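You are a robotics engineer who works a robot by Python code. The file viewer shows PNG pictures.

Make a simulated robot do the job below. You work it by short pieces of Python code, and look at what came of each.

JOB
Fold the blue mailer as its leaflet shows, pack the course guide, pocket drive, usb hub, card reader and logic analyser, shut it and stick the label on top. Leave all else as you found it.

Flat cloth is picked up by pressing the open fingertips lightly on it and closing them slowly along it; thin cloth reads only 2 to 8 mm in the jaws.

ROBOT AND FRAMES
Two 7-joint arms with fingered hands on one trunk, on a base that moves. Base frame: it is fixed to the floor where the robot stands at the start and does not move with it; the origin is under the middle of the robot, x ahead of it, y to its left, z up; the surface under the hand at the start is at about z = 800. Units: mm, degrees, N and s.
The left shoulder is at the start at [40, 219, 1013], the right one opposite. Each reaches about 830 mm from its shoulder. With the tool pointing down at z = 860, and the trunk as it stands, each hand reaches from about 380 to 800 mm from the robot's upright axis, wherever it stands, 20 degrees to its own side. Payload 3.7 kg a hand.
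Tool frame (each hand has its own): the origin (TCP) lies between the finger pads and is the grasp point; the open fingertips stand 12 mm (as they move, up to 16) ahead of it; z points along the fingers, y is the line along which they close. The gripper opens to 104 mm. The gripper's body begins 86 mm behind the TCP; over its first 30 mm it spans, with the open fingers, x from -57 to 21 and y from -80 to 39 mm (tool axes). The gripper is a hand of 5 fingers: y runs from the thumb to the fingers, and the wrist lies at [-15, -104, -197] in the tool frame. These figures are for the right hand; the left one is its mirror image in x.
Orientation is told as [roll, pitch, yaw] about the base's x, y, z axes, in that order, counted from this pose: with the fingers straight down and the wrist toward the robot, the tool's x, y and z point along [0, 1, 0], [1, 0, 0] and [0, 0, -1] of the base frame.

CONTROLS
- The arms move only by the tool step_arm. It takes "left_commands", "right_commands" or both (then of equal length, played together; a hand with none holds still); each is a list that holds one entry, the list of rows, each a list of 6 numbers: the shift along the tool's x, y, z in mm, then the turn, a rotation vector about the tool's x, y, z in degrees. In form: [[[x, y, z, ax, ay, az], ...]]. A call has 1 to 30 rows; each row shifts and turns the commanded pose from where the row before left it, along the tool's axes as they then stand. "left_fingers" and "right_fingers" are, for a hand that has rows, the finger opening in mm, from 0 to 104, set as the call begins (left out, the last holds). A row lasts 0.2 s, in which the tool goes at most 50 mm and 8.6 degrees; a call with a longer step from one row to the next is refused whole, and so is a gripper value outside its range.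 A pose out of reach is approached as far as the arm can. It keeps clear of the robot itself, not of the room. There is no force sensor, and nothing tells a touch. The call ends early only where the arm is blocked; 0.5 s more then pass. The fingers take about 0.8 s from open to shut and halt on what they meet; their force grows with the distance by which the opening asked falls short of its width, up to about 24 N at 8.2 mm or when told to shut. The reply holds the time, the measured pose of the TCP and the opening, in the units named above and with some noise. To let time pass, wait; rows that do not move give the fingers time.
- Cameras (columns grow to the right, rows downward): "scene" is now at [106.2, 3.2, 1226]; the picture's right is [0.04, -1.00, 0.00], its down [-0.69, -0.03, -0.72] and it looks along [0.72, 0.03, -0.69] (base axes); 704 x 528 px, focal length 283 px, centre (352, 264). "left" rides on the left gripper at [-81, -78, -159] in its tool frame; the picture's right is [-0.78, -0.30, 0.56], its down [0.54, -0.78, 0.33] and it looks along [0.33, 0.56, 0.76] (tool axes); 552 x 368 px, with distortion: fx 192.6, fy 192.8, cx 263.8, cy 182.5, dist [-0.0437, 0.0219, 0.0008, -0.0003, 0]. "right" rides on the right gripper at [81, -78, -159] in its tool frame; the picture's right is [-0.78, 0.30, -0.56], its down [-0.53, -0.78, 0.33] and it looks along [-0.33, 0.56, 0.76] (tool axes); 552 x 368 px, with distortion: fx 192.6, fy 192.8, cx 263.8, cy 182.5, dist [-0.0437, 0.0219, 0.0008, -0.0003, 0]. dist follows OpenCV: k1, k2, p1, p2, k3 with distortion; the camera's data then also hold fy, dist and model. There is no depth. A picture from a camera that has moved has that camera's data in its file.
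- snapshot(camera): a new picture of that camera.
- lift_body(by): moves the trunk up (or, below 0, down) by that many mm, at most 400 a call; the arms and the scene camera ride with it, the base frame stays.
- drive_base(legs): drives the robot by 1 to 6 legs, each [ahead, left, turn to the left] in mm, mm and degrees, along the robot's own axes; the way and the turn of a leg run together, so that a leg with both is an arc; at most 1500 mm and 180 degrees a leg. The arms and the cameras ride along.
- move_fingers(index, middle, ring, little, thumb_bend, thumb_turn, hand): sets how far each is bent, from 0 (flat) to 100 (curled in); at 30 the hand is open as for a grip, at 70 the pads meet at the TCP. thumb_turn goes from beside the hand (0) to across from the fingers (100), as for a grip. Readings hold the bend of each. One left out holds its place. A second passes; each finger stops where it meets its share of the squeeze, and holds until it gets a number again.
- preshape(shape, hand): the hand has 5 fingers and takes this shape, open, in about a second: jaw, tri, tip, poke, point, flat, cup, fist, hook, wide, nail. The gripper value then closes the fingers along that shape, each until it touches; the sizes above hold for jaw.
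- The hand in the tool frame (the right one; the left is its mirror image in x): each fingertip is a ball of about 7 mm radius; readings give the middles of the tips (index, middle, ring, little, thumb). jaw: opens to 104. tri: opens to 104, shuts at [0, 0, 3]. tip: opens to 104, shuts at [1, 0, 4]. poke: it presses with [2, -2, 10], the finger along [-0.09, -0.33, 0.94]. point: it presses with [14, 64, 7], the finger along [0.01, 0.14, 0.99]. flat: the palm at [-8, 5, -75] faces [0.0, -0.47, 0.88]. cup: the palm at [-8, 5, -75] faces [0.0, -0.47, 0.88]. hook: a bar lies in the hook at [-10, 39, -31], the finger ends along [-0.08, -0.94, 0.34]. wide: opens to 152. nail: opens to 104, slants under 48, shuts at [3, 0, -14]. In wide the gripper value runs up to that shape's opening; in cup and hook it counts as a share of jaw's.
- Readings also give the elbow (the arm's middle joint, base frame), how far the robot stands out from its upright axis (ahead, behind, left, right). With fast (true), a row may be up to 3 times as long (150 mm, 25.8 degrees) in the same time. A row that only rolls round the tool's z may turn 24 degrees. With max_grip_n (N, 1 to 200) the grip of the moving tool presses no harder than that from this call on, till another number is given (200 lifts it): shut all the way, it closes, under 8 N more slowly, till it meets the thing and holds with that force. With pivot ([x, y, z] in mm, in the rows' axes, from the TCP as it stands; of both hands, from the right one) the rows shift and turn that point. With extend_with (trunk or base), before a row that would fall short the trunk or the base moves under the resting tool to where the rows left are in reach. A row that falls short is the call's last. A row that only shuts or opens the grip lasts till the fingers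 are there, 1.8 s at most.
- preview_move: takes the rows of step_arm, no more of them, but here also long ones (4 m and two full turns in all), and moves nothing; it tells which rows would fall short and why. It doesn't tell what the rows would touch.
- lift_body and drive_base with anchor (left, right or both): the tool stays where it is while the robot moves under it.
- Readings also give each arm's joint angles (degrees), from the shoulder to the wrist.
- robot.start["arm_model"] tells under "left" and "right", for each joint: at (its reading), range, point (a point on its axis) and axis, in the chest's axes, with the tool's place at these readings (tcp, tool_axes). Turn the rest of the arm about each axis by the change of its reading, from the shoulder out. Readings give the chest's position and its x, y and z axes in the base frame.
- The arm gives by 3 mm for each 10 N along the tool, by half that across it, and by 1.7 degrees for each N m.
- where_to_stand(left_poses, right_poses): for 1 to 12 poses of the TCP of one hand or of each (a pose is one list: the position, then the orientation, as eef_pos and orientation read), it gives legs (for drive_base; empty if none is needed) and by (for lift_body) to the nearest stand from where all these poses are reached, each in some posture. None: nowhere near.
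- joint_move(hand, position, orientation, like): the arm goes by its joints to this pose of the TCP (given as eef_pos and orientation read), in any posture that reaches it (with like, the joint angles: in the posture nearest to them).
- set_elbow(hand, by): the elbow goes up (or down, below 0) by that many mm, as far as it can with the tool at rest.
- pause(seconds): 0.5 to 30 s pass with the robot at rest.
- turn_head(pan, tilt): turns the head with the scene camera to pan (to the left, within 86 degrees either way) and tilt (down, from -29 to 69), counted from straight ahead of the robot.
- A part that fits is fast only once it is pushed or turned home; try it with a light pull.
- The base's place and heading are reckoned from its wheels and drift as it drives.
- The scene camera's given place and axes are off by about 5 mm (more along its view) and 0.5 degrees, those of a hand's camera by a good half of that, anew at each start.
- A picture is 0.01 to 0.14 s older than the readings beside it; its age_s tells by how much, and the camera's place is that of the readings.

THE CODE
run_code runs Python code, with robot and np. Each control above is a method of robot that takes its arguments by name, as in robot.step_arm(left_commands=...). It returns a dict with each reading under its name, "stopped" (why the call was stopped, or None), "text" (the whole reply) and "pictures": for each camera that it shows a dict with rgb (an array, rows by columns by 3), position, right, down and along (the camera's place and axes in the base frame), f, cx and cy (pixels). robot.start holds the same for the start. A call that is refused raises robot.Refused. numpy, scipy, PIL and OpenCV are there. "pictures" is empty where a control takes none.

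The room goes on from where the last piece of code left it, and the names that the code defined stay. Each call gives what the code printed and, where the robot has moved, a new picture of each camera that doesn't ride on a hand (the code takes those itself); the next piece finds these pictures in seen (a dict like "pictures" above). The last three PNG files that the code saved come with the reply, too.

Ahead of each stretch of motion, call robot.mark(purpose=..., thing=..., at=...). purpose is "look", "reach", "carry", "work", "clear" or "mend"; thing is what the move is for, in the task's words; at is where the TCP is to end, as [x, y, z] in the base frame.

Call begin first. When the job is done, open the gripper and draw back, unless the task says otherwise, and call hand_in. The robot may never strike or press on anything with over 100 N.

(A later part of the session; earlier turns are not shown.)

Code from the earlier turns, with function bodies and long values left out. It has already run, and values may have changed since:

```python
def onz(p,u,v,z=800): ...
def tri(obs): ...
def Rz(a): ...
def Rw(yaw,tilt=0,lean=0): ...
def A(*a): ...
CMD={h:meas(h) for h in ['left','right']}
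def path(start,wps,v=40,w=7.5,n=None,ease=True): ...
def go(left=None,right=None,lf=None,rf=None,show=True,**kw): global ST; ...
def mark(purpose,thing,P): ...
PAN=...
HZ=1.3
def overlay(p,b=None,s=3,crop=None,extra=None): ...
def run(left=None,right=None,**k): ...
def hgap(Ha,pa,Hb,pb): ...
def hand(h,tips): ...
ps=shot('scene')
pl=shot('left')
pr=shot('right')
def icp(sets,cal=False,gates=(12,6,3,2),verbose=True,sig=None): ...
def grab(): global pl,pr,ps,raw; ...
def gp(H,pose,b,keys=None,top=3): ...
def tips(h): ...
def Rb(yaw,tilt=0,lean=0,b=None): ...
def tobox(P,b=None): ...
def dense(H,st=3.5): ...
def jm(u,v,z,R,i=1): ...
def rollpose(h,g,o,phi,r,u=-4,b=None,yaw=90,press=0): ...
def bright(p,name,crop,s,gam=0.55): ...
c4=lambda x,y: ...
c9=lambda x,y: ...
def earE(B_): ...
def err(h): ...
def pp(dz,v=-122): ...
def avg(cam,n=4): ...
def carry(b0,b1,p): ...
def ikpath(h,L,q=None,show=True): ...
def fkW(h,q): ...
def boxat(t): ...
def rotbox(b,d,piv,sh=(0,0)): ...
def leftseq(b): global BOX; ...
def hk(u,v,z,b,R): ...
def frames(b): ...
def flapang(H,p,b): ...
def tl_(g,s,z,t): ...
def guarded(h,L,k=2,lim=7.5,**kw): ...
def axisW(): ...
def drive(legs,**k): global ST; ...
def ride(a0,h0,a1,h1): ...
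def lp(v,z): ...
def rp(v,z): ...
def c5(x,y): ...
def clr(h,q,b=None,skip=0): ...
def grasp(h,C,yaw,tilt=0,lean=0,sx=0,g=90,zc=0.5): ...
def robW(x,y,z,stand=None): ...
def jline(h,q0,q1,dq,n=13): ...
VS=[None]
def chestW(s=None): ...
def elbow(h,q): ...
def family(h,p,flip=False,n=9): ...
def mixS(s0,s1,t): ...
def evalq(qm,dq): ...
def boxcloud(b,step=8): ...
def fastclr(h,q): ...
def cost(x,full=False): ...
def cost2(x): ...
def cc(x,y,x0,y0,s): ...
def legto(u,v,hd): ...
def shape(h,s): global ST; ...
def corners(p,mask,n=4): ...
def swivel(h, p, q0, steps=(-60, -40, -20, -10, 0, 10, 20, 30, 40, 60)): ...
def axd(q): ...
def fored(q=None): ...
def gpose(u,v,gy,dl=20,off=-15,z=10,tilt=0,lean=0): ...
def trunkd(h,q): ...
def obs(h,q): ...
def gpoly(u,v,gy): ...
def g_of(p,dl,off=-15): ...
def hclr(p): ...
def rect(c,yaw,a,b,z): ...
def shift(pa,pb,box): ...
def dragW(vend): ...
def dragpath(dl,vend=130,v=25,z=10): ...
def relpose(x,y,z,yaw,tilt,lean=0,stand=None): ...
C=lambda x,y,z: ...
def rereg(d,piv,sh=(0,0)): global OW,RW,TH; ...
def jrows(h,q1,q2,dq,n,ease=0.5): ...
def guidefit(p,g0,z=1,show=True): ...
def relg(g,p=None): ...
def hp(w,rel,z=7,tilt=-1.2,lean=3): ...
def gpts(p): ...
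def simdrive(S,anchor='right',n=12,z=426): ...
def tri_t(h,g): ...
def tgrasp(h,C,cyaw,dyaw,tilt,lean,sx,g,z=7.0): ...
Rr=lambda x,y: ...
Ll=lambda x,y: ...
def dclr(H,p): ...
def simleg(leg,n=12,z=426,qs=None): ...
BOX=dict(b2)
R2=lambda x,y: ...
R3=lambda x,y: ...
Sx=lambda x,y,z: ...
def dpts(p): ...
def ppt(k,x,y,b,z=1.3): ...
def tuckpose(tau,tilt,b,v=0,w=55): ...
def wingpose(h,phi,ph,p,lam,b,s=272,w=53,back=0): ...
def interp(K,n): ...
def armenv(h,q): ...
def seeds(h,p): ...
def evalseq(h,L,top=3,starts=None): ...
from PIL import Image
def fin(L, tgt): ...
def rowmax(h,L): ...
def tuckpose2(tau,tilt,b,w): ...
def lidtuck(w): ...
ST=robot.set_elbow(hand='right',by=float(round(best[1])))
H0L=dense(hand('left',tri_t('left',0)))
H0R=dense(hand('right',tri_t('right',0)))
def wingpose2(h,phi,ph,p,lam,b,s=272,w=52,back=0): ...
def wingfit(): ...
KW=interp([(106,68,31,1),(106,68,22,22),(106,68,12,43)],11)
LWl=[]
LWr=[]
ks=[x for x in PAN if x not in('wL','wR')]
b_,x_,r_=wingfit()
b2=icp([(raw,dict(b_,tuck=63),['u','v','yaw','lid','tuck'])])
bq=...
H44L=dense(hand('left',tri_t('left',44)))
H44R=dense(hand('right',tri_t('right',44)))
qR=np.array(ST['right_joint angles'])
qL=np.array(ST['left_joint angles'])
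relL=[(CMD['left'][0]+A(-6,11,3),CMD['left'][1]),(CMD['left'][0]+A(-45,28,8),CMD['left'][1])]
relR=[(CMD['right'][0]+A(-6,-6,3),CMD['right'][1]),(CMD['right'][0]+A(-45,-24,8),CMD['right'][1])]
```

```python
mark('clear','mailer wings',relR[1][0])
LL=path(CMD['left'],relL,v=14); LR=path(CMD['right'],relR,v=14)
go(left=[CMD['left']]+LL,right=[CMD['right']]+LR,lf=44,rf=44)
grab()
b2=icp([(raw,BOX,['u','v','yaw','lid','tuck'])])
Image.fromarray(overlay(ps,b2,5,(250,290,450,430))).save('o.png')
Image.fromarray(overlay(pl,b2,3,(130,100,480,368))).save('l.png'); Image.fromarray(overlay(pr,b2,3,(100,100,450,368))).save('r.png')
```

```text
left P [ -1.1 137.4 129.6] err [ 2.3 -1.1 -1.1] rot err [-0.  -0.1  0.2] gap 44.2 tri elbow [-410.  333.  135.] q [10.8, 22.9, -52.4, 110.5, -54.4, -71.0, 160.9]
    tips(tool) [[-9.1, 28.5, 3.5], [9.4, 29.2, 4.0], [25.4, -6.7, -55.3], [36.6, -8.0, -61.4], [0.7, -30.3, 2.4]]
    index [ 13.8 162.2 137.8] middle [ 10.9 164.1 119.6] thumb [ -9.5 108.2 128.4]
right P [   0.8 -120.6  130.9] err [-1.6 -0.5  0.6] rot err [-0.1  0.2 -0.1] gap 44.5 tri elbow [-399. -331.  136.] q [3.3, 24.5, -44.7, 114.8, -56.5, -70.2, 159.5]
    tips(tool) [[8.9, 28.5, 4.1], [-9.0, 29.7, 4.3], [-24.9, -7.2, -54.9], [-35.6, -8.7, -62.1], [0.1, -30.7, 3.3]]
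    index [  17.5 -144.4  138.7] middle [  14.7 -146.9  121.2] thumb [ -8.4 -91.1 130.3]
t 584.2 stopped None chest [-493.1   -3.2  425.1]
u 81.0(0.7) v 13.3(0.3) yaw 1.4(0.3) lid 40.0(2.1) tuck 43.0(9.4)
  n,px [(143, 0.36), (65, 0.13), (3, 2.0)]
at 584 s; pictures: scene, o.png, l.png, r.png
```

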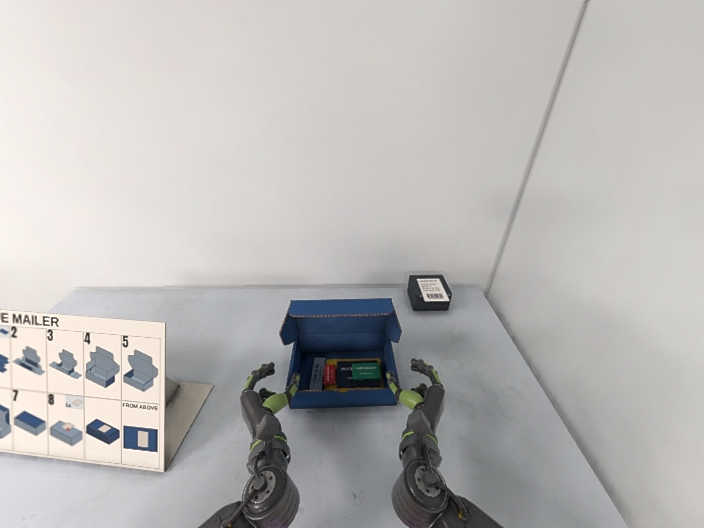

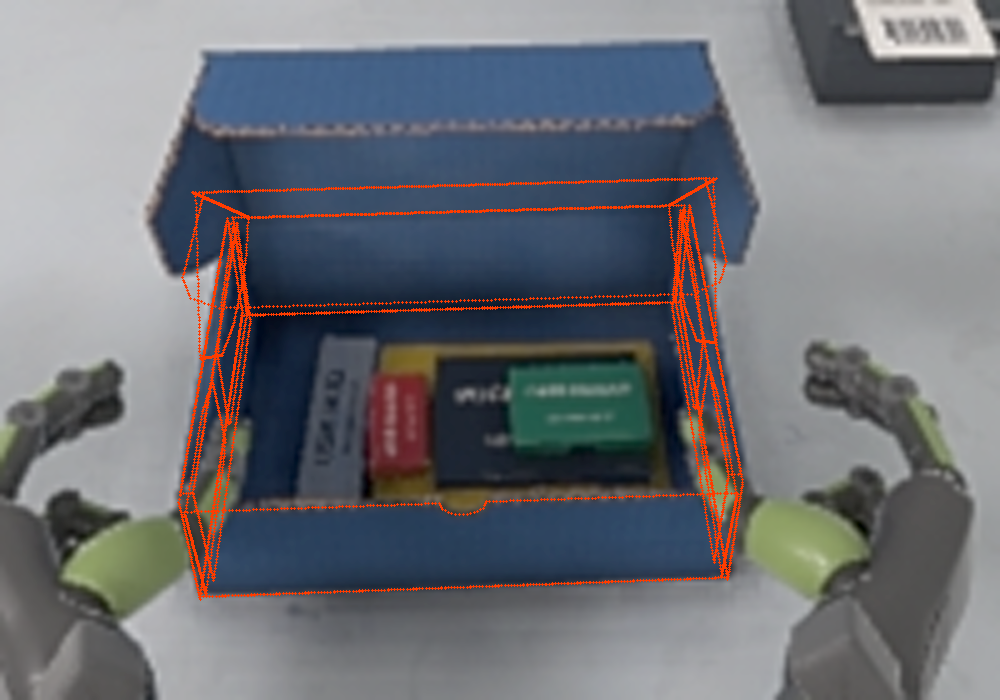

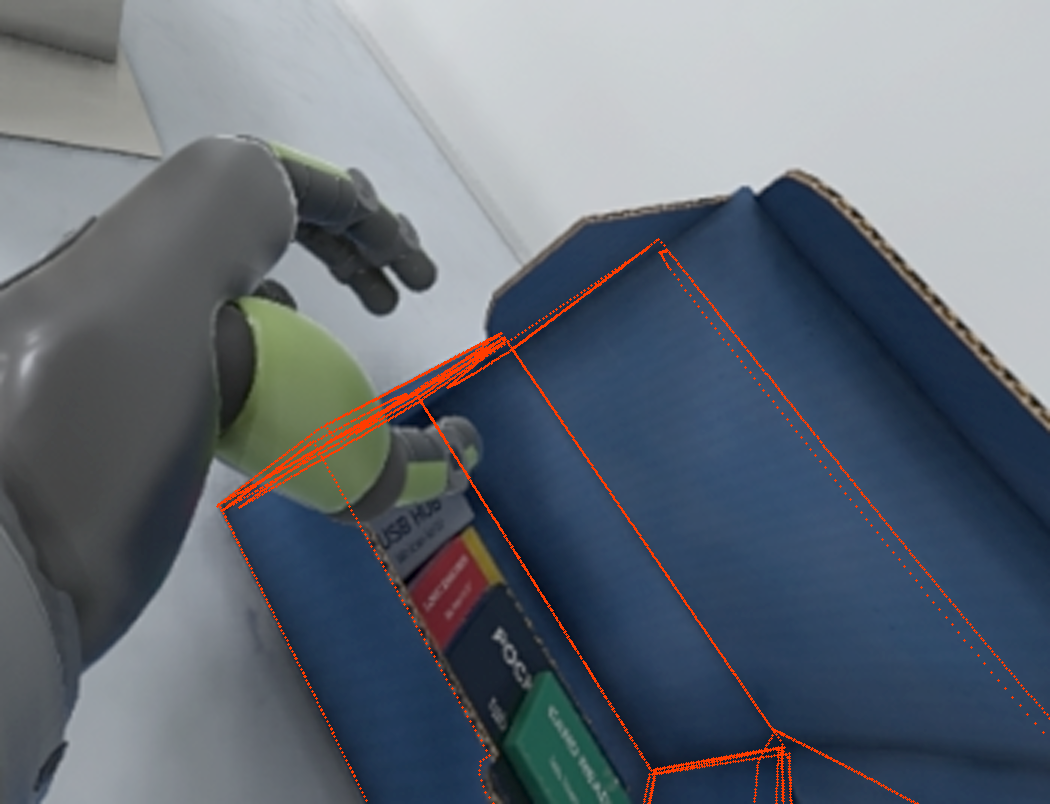

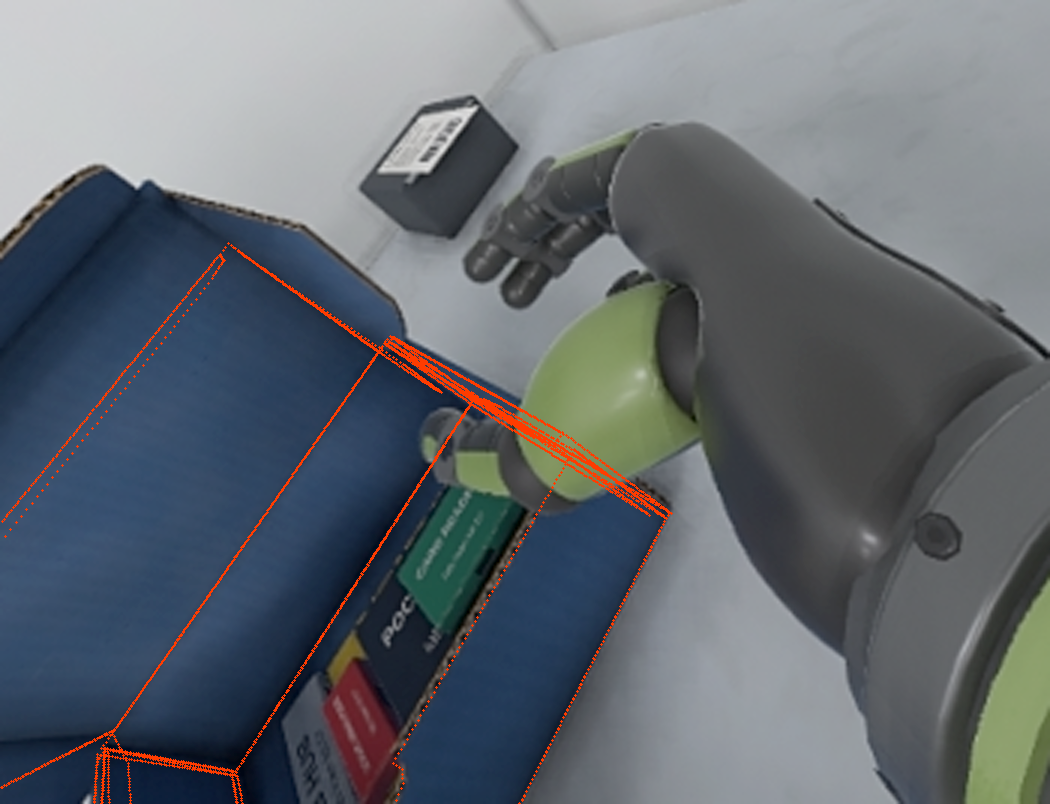

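```python
b2=icp([(raw,dict(BOX,u=81,v=13,lid=15,tuck=62,wL=63,wR=63),['u','v','yaw','lid','tuck','wL','wR'])])
b3=icp([([raw[0]],b2,['u','v','yaw','lid','tuck','wL','wR'])])
Image.fromarray(overlay(ps,b2,5,(250,280,450,430))).save('o.png')
Image.fromarray(overlay(pl,b2,2)).save('l.png'); Image.fromarray(overlay(pr,b2,2)).save('r.png')
```

```text
u 80.8(0.7) v 13.1(0.3) yaw 1.3(0.2) lid 16.7(0.3) tuck 59.2(0.5) wL 72.7(0.4) wR 71.9(0.8)
  n,px [(338, 0.29), (159, 0.23), (53, 0.38)]
u 81.0(0.8) v 13.1(0.6) yaw 1.3(0.3) lid 16.7(0.3) tuck 65.4(18.4) wL 70.5(1.1) wR 72.0(1.1)
  n,px [(338, 0.25)]
at 584 s; pictures: o.png, l.png, r.png
```

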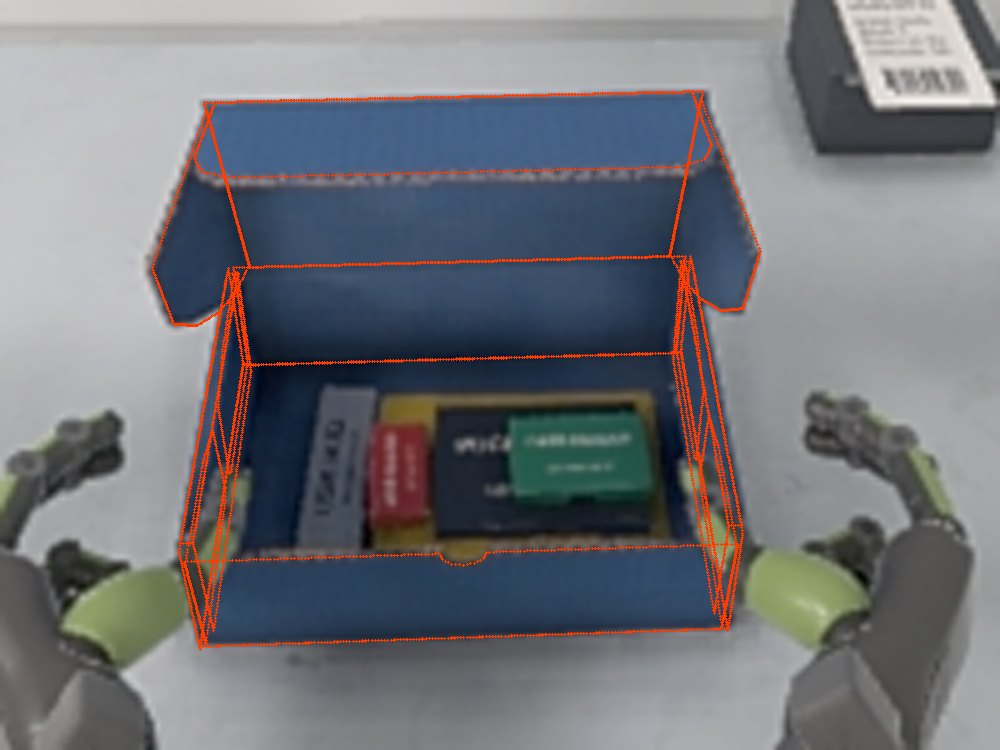

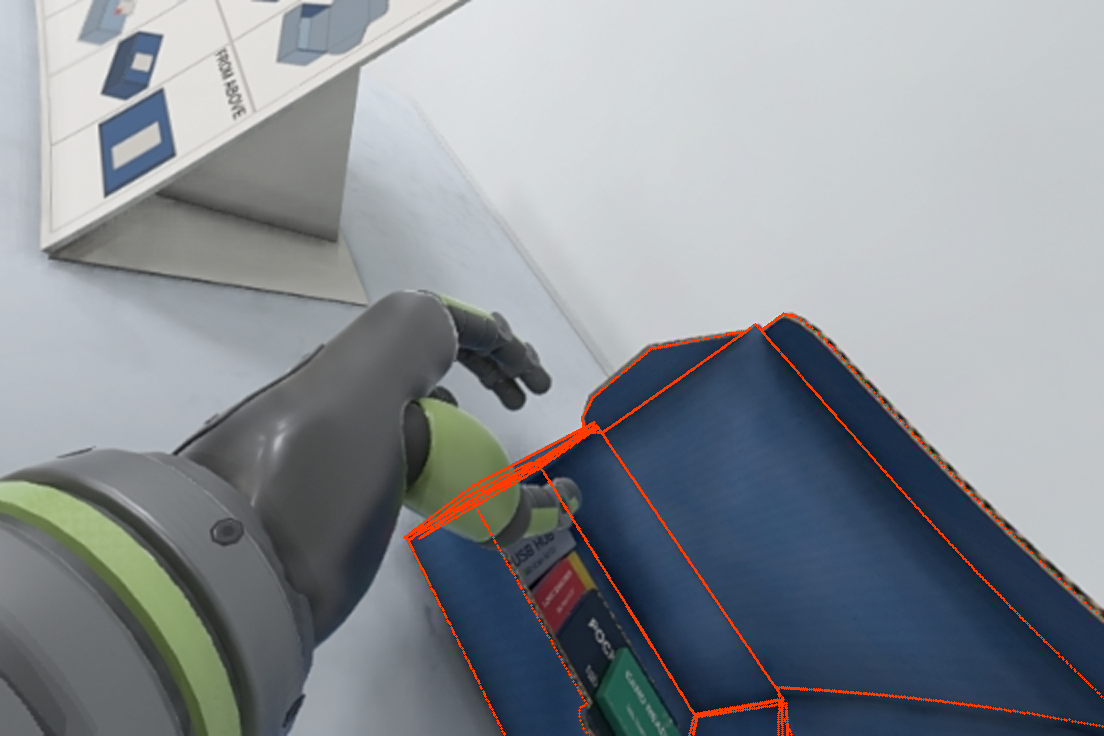

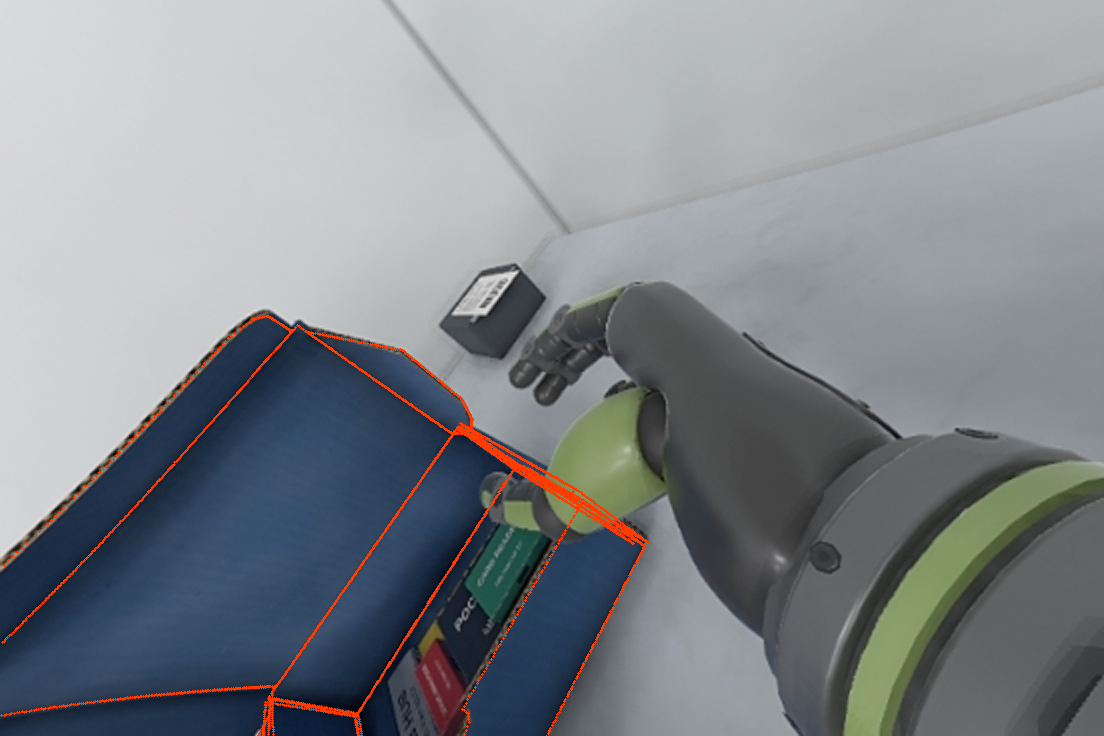

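```python
BOX.update(u=80.9,v=13.1,yaw=1.3,lid=16.7,tuck=61,wL=72,wR=72); BT=boxcloud(BOX)
qR=np.array(ST['right_joint angles']); qL=np.array(ST['left_joint angles'])
k0=(72,62,24,16.7)
AP={}
for h,H,q in (('left',H44L,qL),('right',H44R,qR)):
    AP[h]=path(CMD[h],[wingpose2(h,*k0,BOX,s=271,back=34),wingpose2(h,*k0,BOX,s=271)+(14,)],v=30)
    Q=ikpath(h,AP[h],q,show=False)
    for p,q_ in zip(AP[h],Q): print(h,np.round(p[0]),np.round(q_),gp(H,p,BOX,top=2))
# left hand on lid and tuck
def lidhand(lam,tau,g,b,w=48,o=7.2,v=0,h='left'):
    bb=dict(b,lid=lam,tuck=tau); T=tri_t(h,g); ft=(T[0]+T[1])/2; th=T[4]; D=np.linalg.norm((ft-th)[1:])
    a=ppt('tuck',319.5+w,v,bb,-7.6)
    from scipy.optimize import brentq
    d=brentq(lambda d:np.linalg.norm(ppt('lid',319.5-d,v,bb,-o)-a)-D,-10,120); c=ppt('lid',319.5-d,v,bb,-o)
    e=Rz(-b['yaw'])@(c-a); tl=np.degrees(np.arctan2(e[2],e[0]))+np.degrees(np.arctan2((ft-th)[2],(ft-th)[1]))
    R=Rb(0,tl,0,b); return (a-R@th,R),bb,d,tl
H56L=dense(hand('left',tri_t('left',58)))
for lam,tau in ((42,61),(42,80),(42,104),(55,104),(64,104),(70,104)):
    p,bb,d,tl=lidhand(lam,tau,58,BOX); bb.update(wL=88,wR=88)
    S=H56L[0]; keep=[i for i,n_ in enumerate(H56L[1]) if n_[-1]!='3']
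    print(lam,tau,np.round(p[0]),round(d),round(tl),gp((S[keep],[H56L[1][i] for i in keep]),p,bb,top=2),gp(H56L,p,bb,top=3),'tip',np.round(tobox(ppt('tuck',391,0,bb,0))))
print(np.round(tobox(ppt('F',-159,30,BOX,2.6))),np.round(tobox(ppt('F',-159,30,BOX,0))),HZ)
```

```text
left [  8. 144. 145.] [ 13.  24. -51. 113. -48. -71. 156.] [(42.6, 'wL', 'index3', (269, 234, -6)), (52.8, 'F', 'little2', (-204, 152, -30))]
left [ 28. 154. 168.] [ 17.  26. -48. 115. -38. -72. 147.] [(27.5, 'wL', 'index3', (285, 210, -22)), (71.1, 'oL', 'little2', (-102, 273, -36))]
left [ 45. 159. 183.] [ 22.  27. -46. 116. -29. -73. 140.] [(24.3, 'wL', 'thumb3', (295, 205, 26)), (59.2, 'tuck', 'thumb3', (401, 118, 67))]
left [ 58. 160. 186.] [ 25.  27. -46. 114. -23. -73. 137.] [(13.2, 'wL', 'thumb3', (294, 193, 21)), (49.2, 'tuck', 'thumb2', (404, 118, 58))]
left [ 70. 157. 184.] [ 26.  26. -46. 112. -23. -72. 137.] [(9.8, 'wL', 'thumb3', (290, 182, 20)), (44.7, 'tuck', 'thumb2', (397, 117, 55))]
left [ 79. 151. 178.] [ 27.  24. -46. 109. -24. -71. 137.] [(13.9, 'wL', 'thumb3', (281, 173, 24)), (45.0, 'tuck', 'thumb2', (396, 117, 56))]
left [ 82. 146. 172.] [ 27.  23. -47. 107. -25. -70. 138.] [(18.0, 'wL', 'thumb3', (275, 170, 28)), (42.5, 'lid', 'index3', (273, 156, 31))]
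right [  14. -125.  144.] [  6.  25. -43. 116. -51. -70. 155.] [(44.0, 'wR', 'index3', (269, -234, -9)), (54.0, 'oR', 'ring2', (-111, -255, -24))]
right [  34. -131.  168.] [ 10.  27. -40. 119. -40. -72. 145.] [(28.3, 'wR', 'index3', (285, -211, -23)), (71.7, 'oR', 'little2', (-102, -272, -38))]
right [  52. -134.  183.] [ 15.  28. -39. 120. -31. -74. 138.] [(24.1, 'wR', 'thumb3', (295, -205, 25)), (59.1, 'tuck', 'thumb3', (401, -118, 67))]
right [  65. -135.  186.] [ 18.  28. -38. 118. -26. -74. 135.] [(13.1, 'wR', 'thumb3', (294, -193, 20)), (49.2, 'tuck', 'thumb2', (404, -118, 58))]
right [  76. -131.  184.] [ 20.  27. -38. 116. -25. -73. 135.] [(9.8, 'wR', 'thumb3', (290, -182, 20)), (44.7, 'tuck', 'thumb2', (397, -117, 55))]
right [  85. -124.  178.] [ 21.  26. -39. 113. -26. -72. 135.] [(14.1, 'wR', 'thumb3', (281, -173, 24)), (44.9, 'tuck', 'thumb2', (396, -116, 56))]
right [  88. -120.  172.] [ 21.  25. -39. 111. -27. -71. 136.] [(18.0, 'wR', 'thumb3', (275, -170, 28)), (42.5, 'lid', 'index3', (273, -156, 31))]
42 61 [ 47.  12. 194.] 26 -9 [(15.4, 'lid', 'index2', (296, -8, -24)), (18.4, 'tuck', 'ring2', (302, 26, -22))] [(-0.2, 'tuck', 'thumb3', (368, 0, -8)), (-0.1, 'lid', 'index3', (294, -9, -7)), (74.4, 'wL', 'little1', (338, 77, 74))] tip [-91.  -0. 184.]
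42 80 [ 50.  12. 183.] 32 0 [(10.8, 'lid', 'ring2', (332, 26, -15)), (10.8, 'tuck', 'ring2', (305, 26, -14))] [(-0.2, 'tuck', 'thumb3', (368, 0, -8)), (-0.1, 'lid', 'index3', (288, -8, -7)), (71.0, 'wL', 'little1', (335, 84, 74))] tip [-83.   0. 162.]
42 104 [ 61.  13. 168.] 48 3 [(-1.5, 'lid', 'ring2', (324, 26, -6)), (-1.5, 'tuck', 'ring2', (311, 26, -1))] [(-1.5, 'lid', 'ring2', (324, 26, -6)), (-1.5, 'tuck', 'ring2', (311, 26, -1)), (67.2, 'wL', 'little1', (320, 87, 74))] tip [-63.   0. 140.]
55 104 [ 43.  12. 143.] 48 16 [(-1.5, 'lid', 'ring2', (324, 26, -6)), (-1.5, 'tuck', 'ring2', (311, 26, -1))] [(-1.5, 'lid', 'ring2', (324, 26, -6)), (-1.5, 'tuck', 'ring2', (311, 26, -1)), (47.9, 'F', 'thumb3', (-212, 0, 21))] tip [-74.  -0. 105.]
64 104 [ 34.  12. 123.] 48 25 [(-1.5, 'lid', 'ring2', (324, 26, -6)), (-1.5, 'tuck', 'ring2', (311, 26, -1))] [(-1.5, 'lid', 'ring2', (324, 26, -6)), (-1.5, 'tuck', 'ring2', (311, 26, -1)), (23.0, 'F', 'thumb3', (-187, 0, 12))] tip [-76.   0.  80.]
70 104 [ 30.  12. 109.] 48 31 [(-1.5, 'lid', 'ring2', (324, 26, -6)), (-1.5, 'tuck', 'ring2', (311, 26, -1))] [(-1.5, 'lid', 'ring2', (324, 26, -6)), (-1.5, 'tuck', 'ring2', (311, 26, -1)), (8.3, 'F', 'thumb3', (-170, 0, 9))] tip [-76.   0.  64.]
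[-86.  30.  76.] [-89.  30.  76.] 1.3
at 584 s; pictures: none, as the robot has not moved
```

```python
mark('mend','mailer wings',AP['right'][-1][0])
run(left=AP['left'],right=AP['right'],show=False)
go(left=[AP['left'][-1]],right=[AP['right'][-1]],lf=0,rf=0,max_grip_n=14)
grab()
b2=icp([(raw,BOX,['u','v','yaw','lid','tuck'])])
for h,k in (('left','wL'),('right','wR')):
    R_,t_=frames(b2)[k]; print(h,np.round((tips(h)[[0,1,4]]-t_)@R_,1).tolist())
bright(pl,'l.png',(100,80,450,330),3,0.7); bright(pr,'r.png',(100,80,450,330),3,0.7)
```

```text
left P [ 83.8 145.3 171.5] err [ 1.6 -0.8 -0.5] rot err [-0.  -0.1  0.3] gap 0.2 tri elbow [-329.  344.  170.] q [27.6, 23.3, -47.6, 107.2, -25.2, -70.5, 138.7]
    tips(tool) [[-8.6, 4.8, 4.5], [9.2, 6.5, 4.0], [24.9, -7.2, -56.1], [37.3, -7.8, -63.0], [0.0, -8.9, 2.1]]
    index [ 92.8 146.2 177.5] middle [ 86.6 151.1 161.5] thumb [ 81.6 136.5 170.6]
right P [  88.5 -118.2  172. ] err [0.3 1.5 0. ] rot err [-0.2 -0.  -0. ] gap 0.2 tri elbow [-311. -330.  158.] q [20.8, 25.0, -39.4, 111.8, -27.1, -71.7, 135.6]
    tips(tool) [[7.2, 6.0, 4.0], [-8.0, 4.4, 4.6], [-24.9, -7.2, -54.9], [-35.6, -8.7, -62.1], [0.0, -10.5, 4.2]]
    index [  97.2 -120.2  177. ] middle [  91.5 -121.6  162.8] thumb [  86.7 -107.2  170.2]
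t 588.0 stopped None chest [-491.2   -2.8  424.5]
u 80.6(0.5) v 12.3(0.2) yaw 1.6(0.1) lid 15.5(0.1) tuck 60.6(24.3)
  n,px [(329, 0.63), (482, 0.23), (390, 0.29)]
left [[273.9, 158.2, -4.9], [259.9, 169.2, -6.6], [270.0, 167.5, 8.0]]
right [[274.2, -161.1, -3.3], [261.9, -170.1, -1.6], [270.1, -167.9, 12.9]]
at 588 s; pictures: scene, l.png, r.png
```

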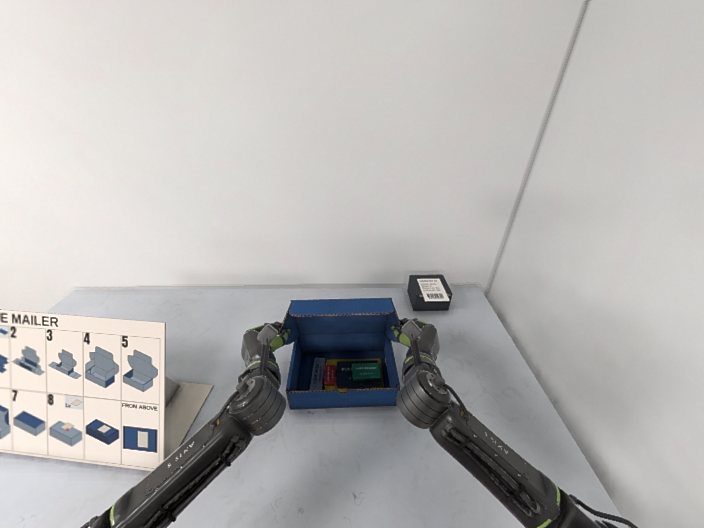

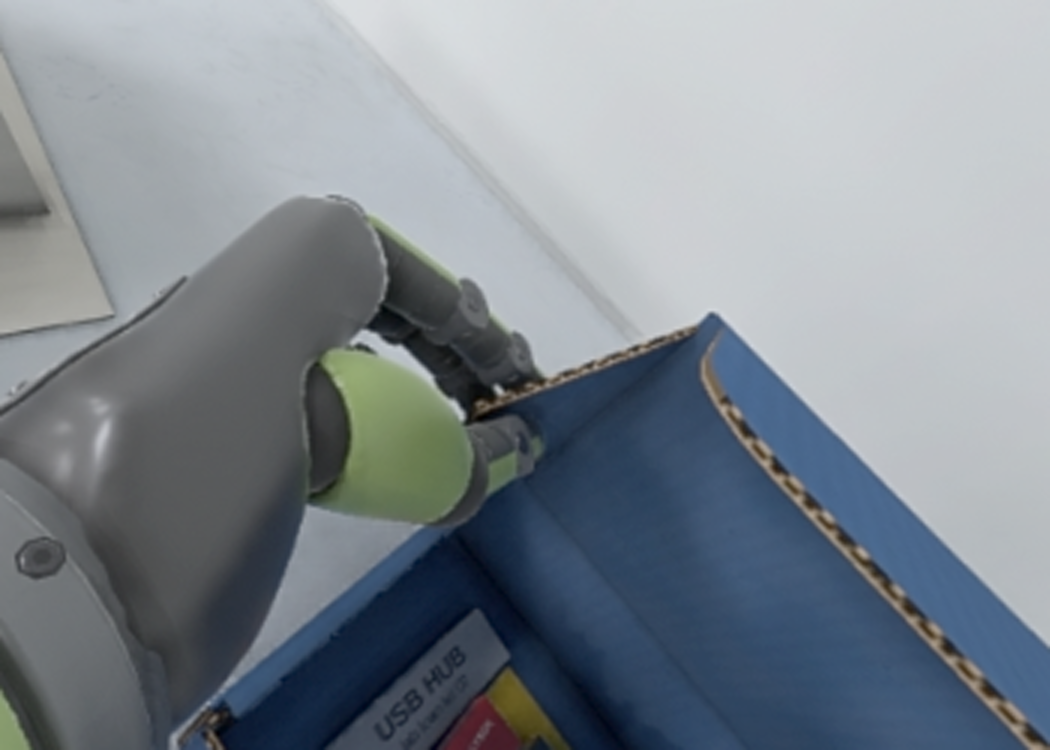

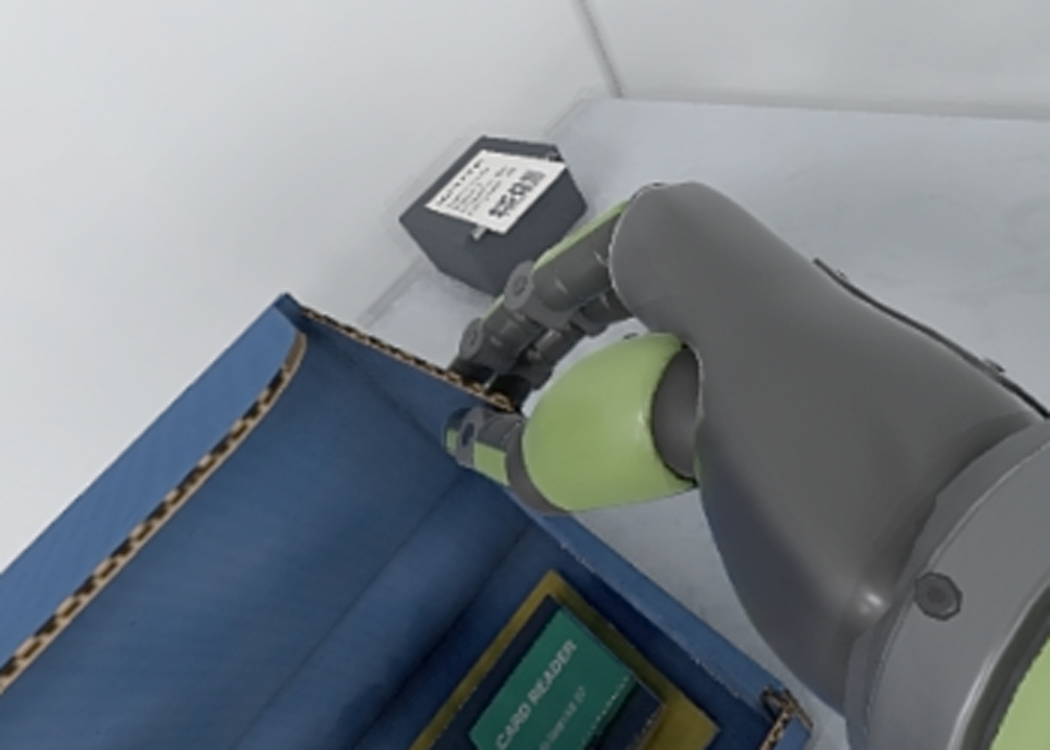

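```python
KW=interp([(72,62,24,16.3),(90,65,24,15),(102,67,22,19),(101,68,18,31),(93,68,13,44)],13)[1:]
SS=np.linspace(270.5,268,len(KW))
LWl=[wingpose2('left',*k,BOX,s=s_) for k,s_ in zip(KW,SS)]; LWr=[wingpose2('right',*k,BOX,s=s_) for k,s_ in zip(KW,SS)]
print(rowmax('left',LWl),rowmax('right',LWr),min(hgap(H0L,a,H0R,b_) for a,b_ in zip(LWl,LWr)))
mark('mend','mailer lid and wings',LWr[-1][0])
run(left=LWl,right=LWr)
b_,x_,r_=wingfit(); print(x_,r_)
grab()
b2=icp([(raw,dict(b_,tuck=60),['u','v','yaw','lid','tuck'])],gates=(6,4,3,2))
Image.fromarray(overlay(ps,b2,5,(250,290,450,430))).save('o.png')
Image.fromarray(overlay(pl,b2,3,(130,100,480,368))).save('l.png'); Image.fromarray(overlay(pr,b2,3,(100,100,450,368))).save('r.png')
```

```text
(np.float64(10.3), np.float64(1.8)) (np.float64(10.3), np.float64(1.8)) (68, 'wrist', 'wrist')
left P [ 47.3 129.  125.7] err [-1.1  2.6  4.1] rot err [ 0.1 -0.6  0.9] gap 0.2 tri elbow [-371.  313.  140.] q [17.4, 18.4, -51.7, 100.7, -51.6, -68.3, 160.8]
    tips(tool) [[-8.1, 6.7, 5.2], [8.1, 7.2, 5.5], [24.8, -4.3, -65.1], [37.1, -6.5, -71.0], [2.3, -7.5, 2.7]]
    index [ 55.9 133.  132.5] middle [ 53.1 134.6 116.6] thumb [ 46.7 121.2 122.8]
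right P [  52.8 -105.5  122.5] err [-0.7 -4.   0.9] rot err [-0.2 -0.2 -0.8] gap 0.2 tri elbow [-356. -309.  132.] q [11.9, 20.2, -45.5, 104.0, -53.4, -69.1, 159.9]
    tips(tool) [[10.6, 7.5, 3.5], [-6.2, 7.1, 4.3], [-25.3, -4.3, -66.0], [-37.2, -4.9, -71.4], [2.3, -8.6, 2.8]]
    index [  61.  -110.2  132.1] middle [  58.1 -111.   115.5] thumb [ 52.5 -96.3 124.1]
t 591.1 stopped None chest [-493.8   -2.6  425.1]
[43.6 87.7 85.3] [-3.6 -0.1  1.7 -1.7 -0.1  0.6]
u 74.1(0.9) v 14.6(0.3) yaw 4.8(0.3) lid 42.1(0.1) tuck 53.6(1.2)
  n,px [(141, 0.62), (332, 0.72), (345, 0.62)]
at 591 s; pictures: scene, o.png, l.png, r.png
```

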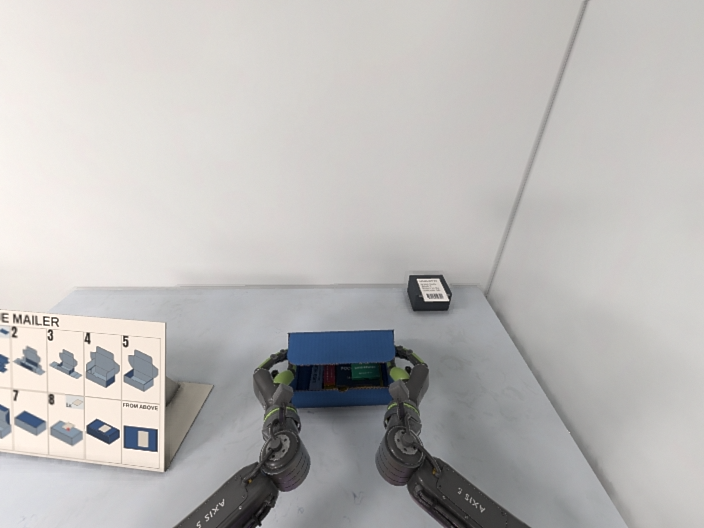

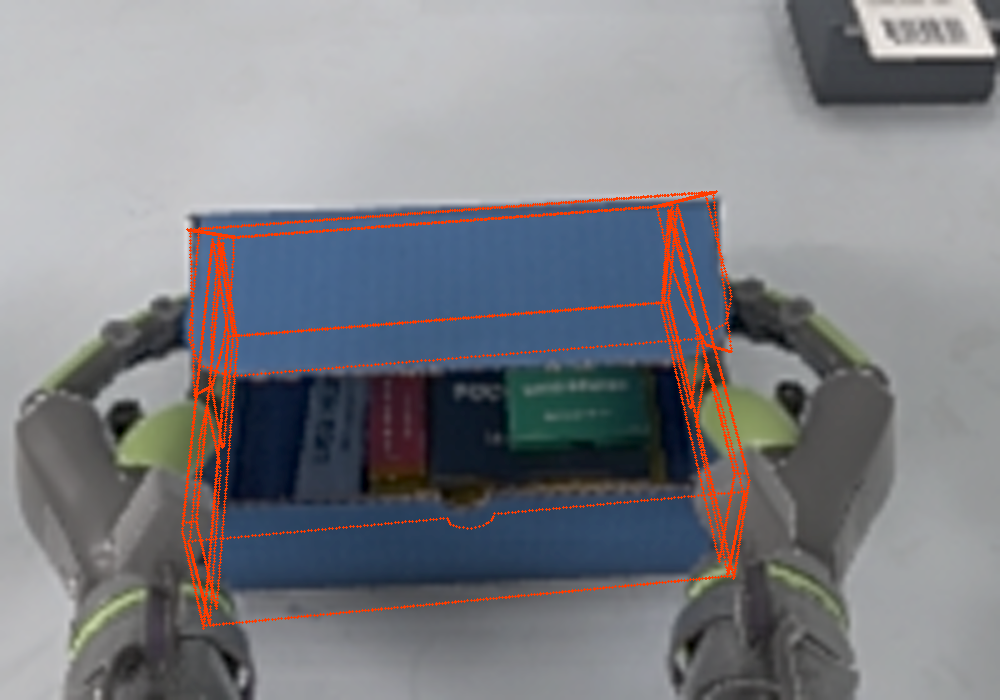

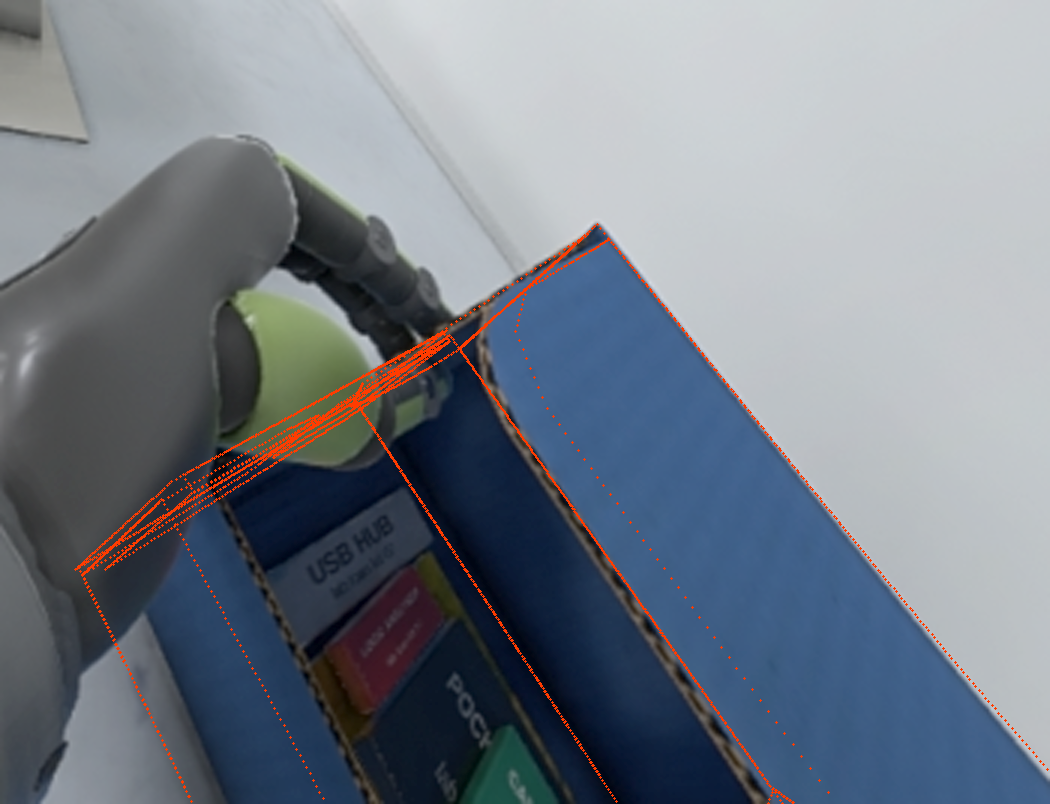

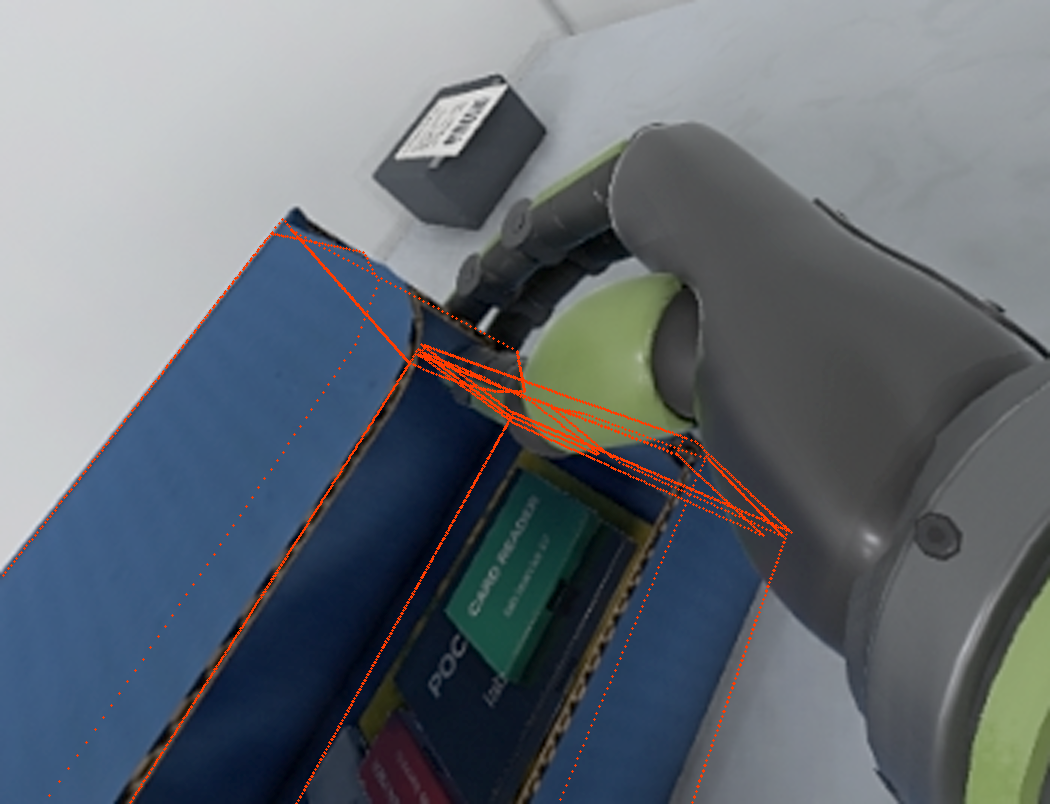

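```python
for B0,l0 in ((89,43),(93,38)):
    bq=icp([(raw,dict(BOX,u=82.5,B=B0,lid=l0,tuck=61,wL=87,wR=87),['u','v','yaw','B','lid','tuck'])],gates=(4,3,2))
Image.fromarray(overlay(ps,bq,5,(250,290,450,430))).save('o.png')
Image.fromarray(overlay(pl,bq,3,(130,100,480,368))).save('l.png'); Image.fromarray(overlay(pr,bq,3,(100,100,450,368))).save('r.png')
```

```text
u 77.4(1.7) v 15.4(0.3) yaw 4.7(0.3) B 87.0(1.4) lid 44.6(1.5) tuck 49.0(1.0)
  n,px [(162, 0.49), (314, 0.7), (330, 0.65)]
u 77.4(1.7) v 15.0(0.3) yaw 4.6(0.2) B 91.3(1.5) lid 39.8(1.6) tuck 46.6(0.6)
  n,px [(142, 0.48), (326, 0.7), (348, 0.63)]
at 591 s; pictures: o.png, l.png, r.png
```

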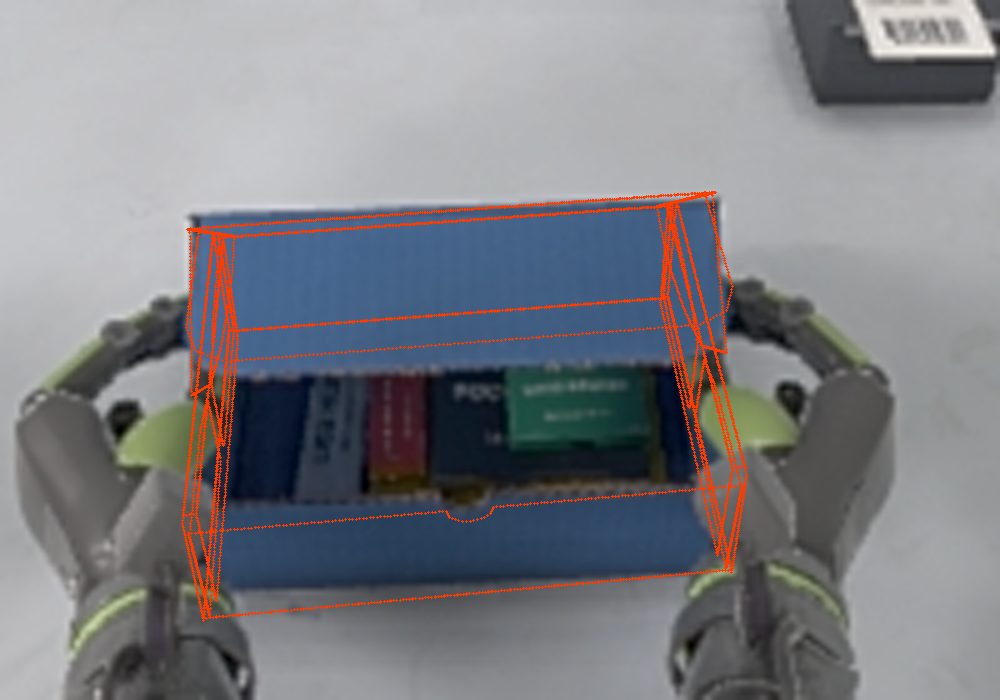

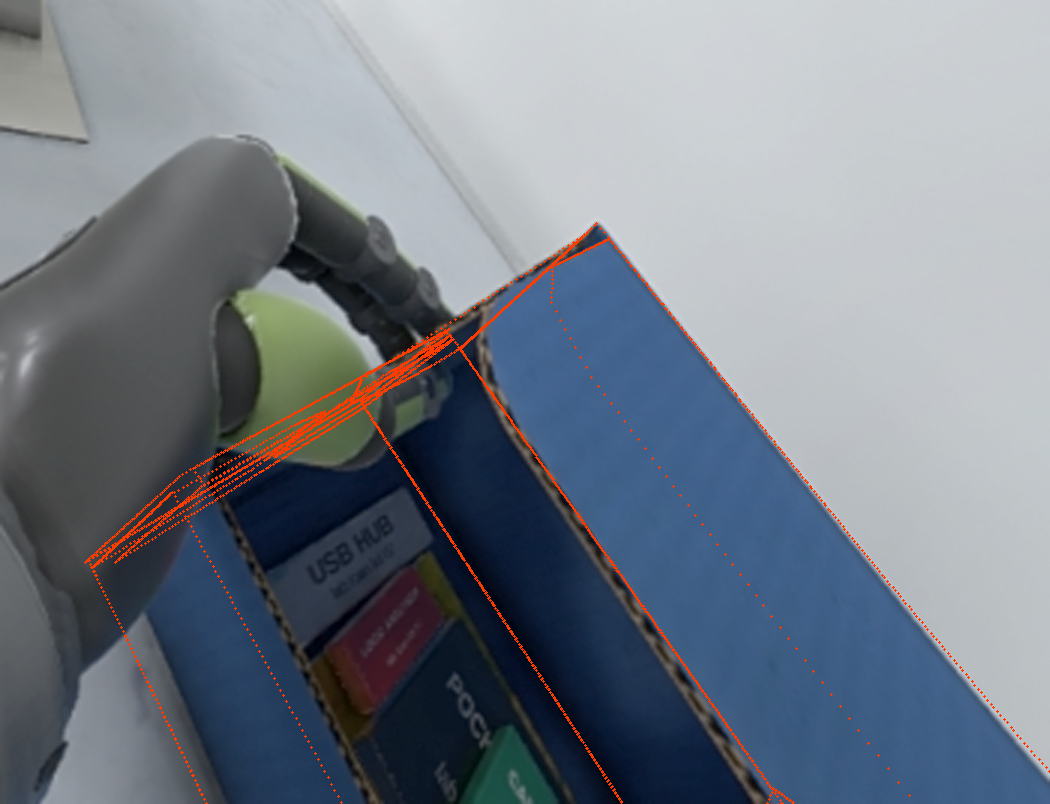

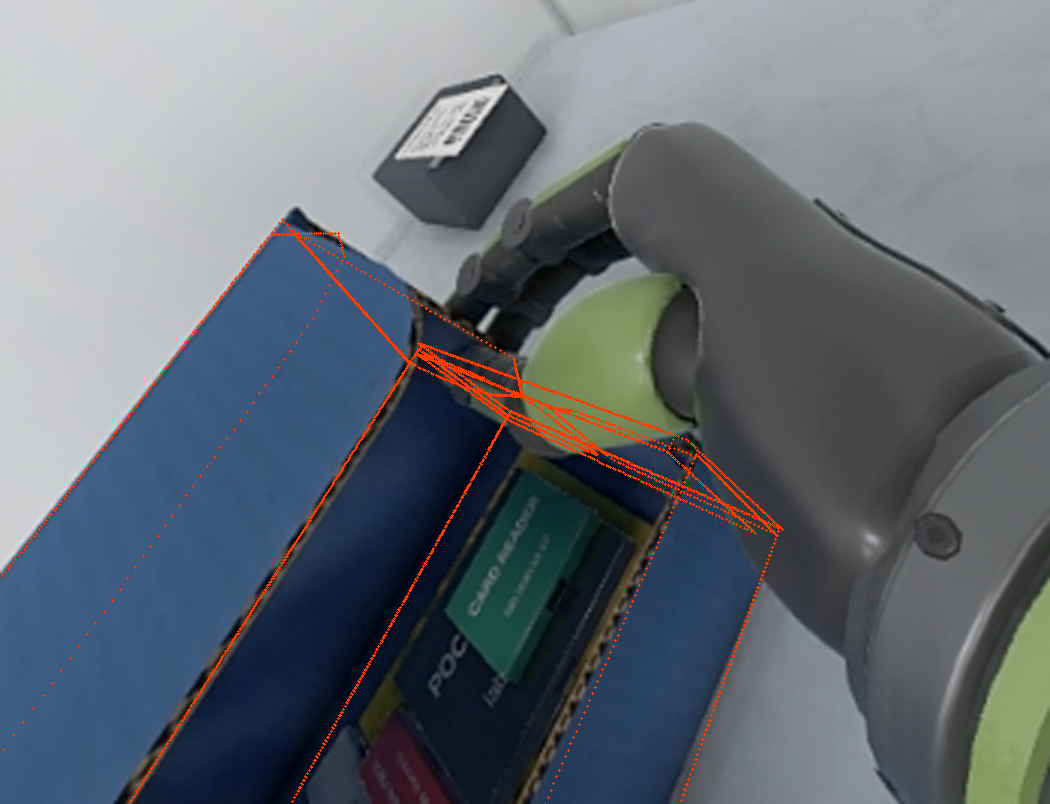

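```python
Lc=tri([(ps,*cc(190,216,250,290,5)),(pl,*cc(597,224,130,100,3))]); Rc=tri([(ps,*cc(720,198,250,290,5)),(pr,*cc(295,207,100,100,3))])
print(Lc,Rc)
bq=dict(BOX,u=82.5,lid=43,tuck=61,wL=87,wR=87)
print(ppt('lid',319.5,114,bq,0),ppt('lid',319.5,-114,bq,0))
print('notch',onz(ps,*cc(466,497,250,290,5),76), ppt('F',-159,0,bq,1.3),'bottom',onz(ps,*cc(466,584,250,290,5),-1),ppt('F',-82,0,bq,0))
Image.fromarray(overlay(ps,bq,5,(250,290,450,430))).save('o.png')
Image.fromarray(overlay(pl,bq,3,(130,100,480,368))).save('l.png'); Image.fromarray(overlay(pr,bq,3,(100,100,450,368))).save('r.png')
```

```text
(array([ 53.38, 127.79, 194.88]), [0.3031356420069368, 0.303135642006998]) (array([  58.35, -103.39,  197.61]), [1.5339492453063446, 1.533949245306357])
[ 57.59 126.56 196.72] [  62.76 -101.38  196.72]
notch [-3.52  9.77 76.  ] [-4.85 11.12 76.11] bottom [ 0.77 11.11 -1.  ] [-0.78 11.21 -0.79]
at 591 s; pictures: o.png, l.png, r.png
```

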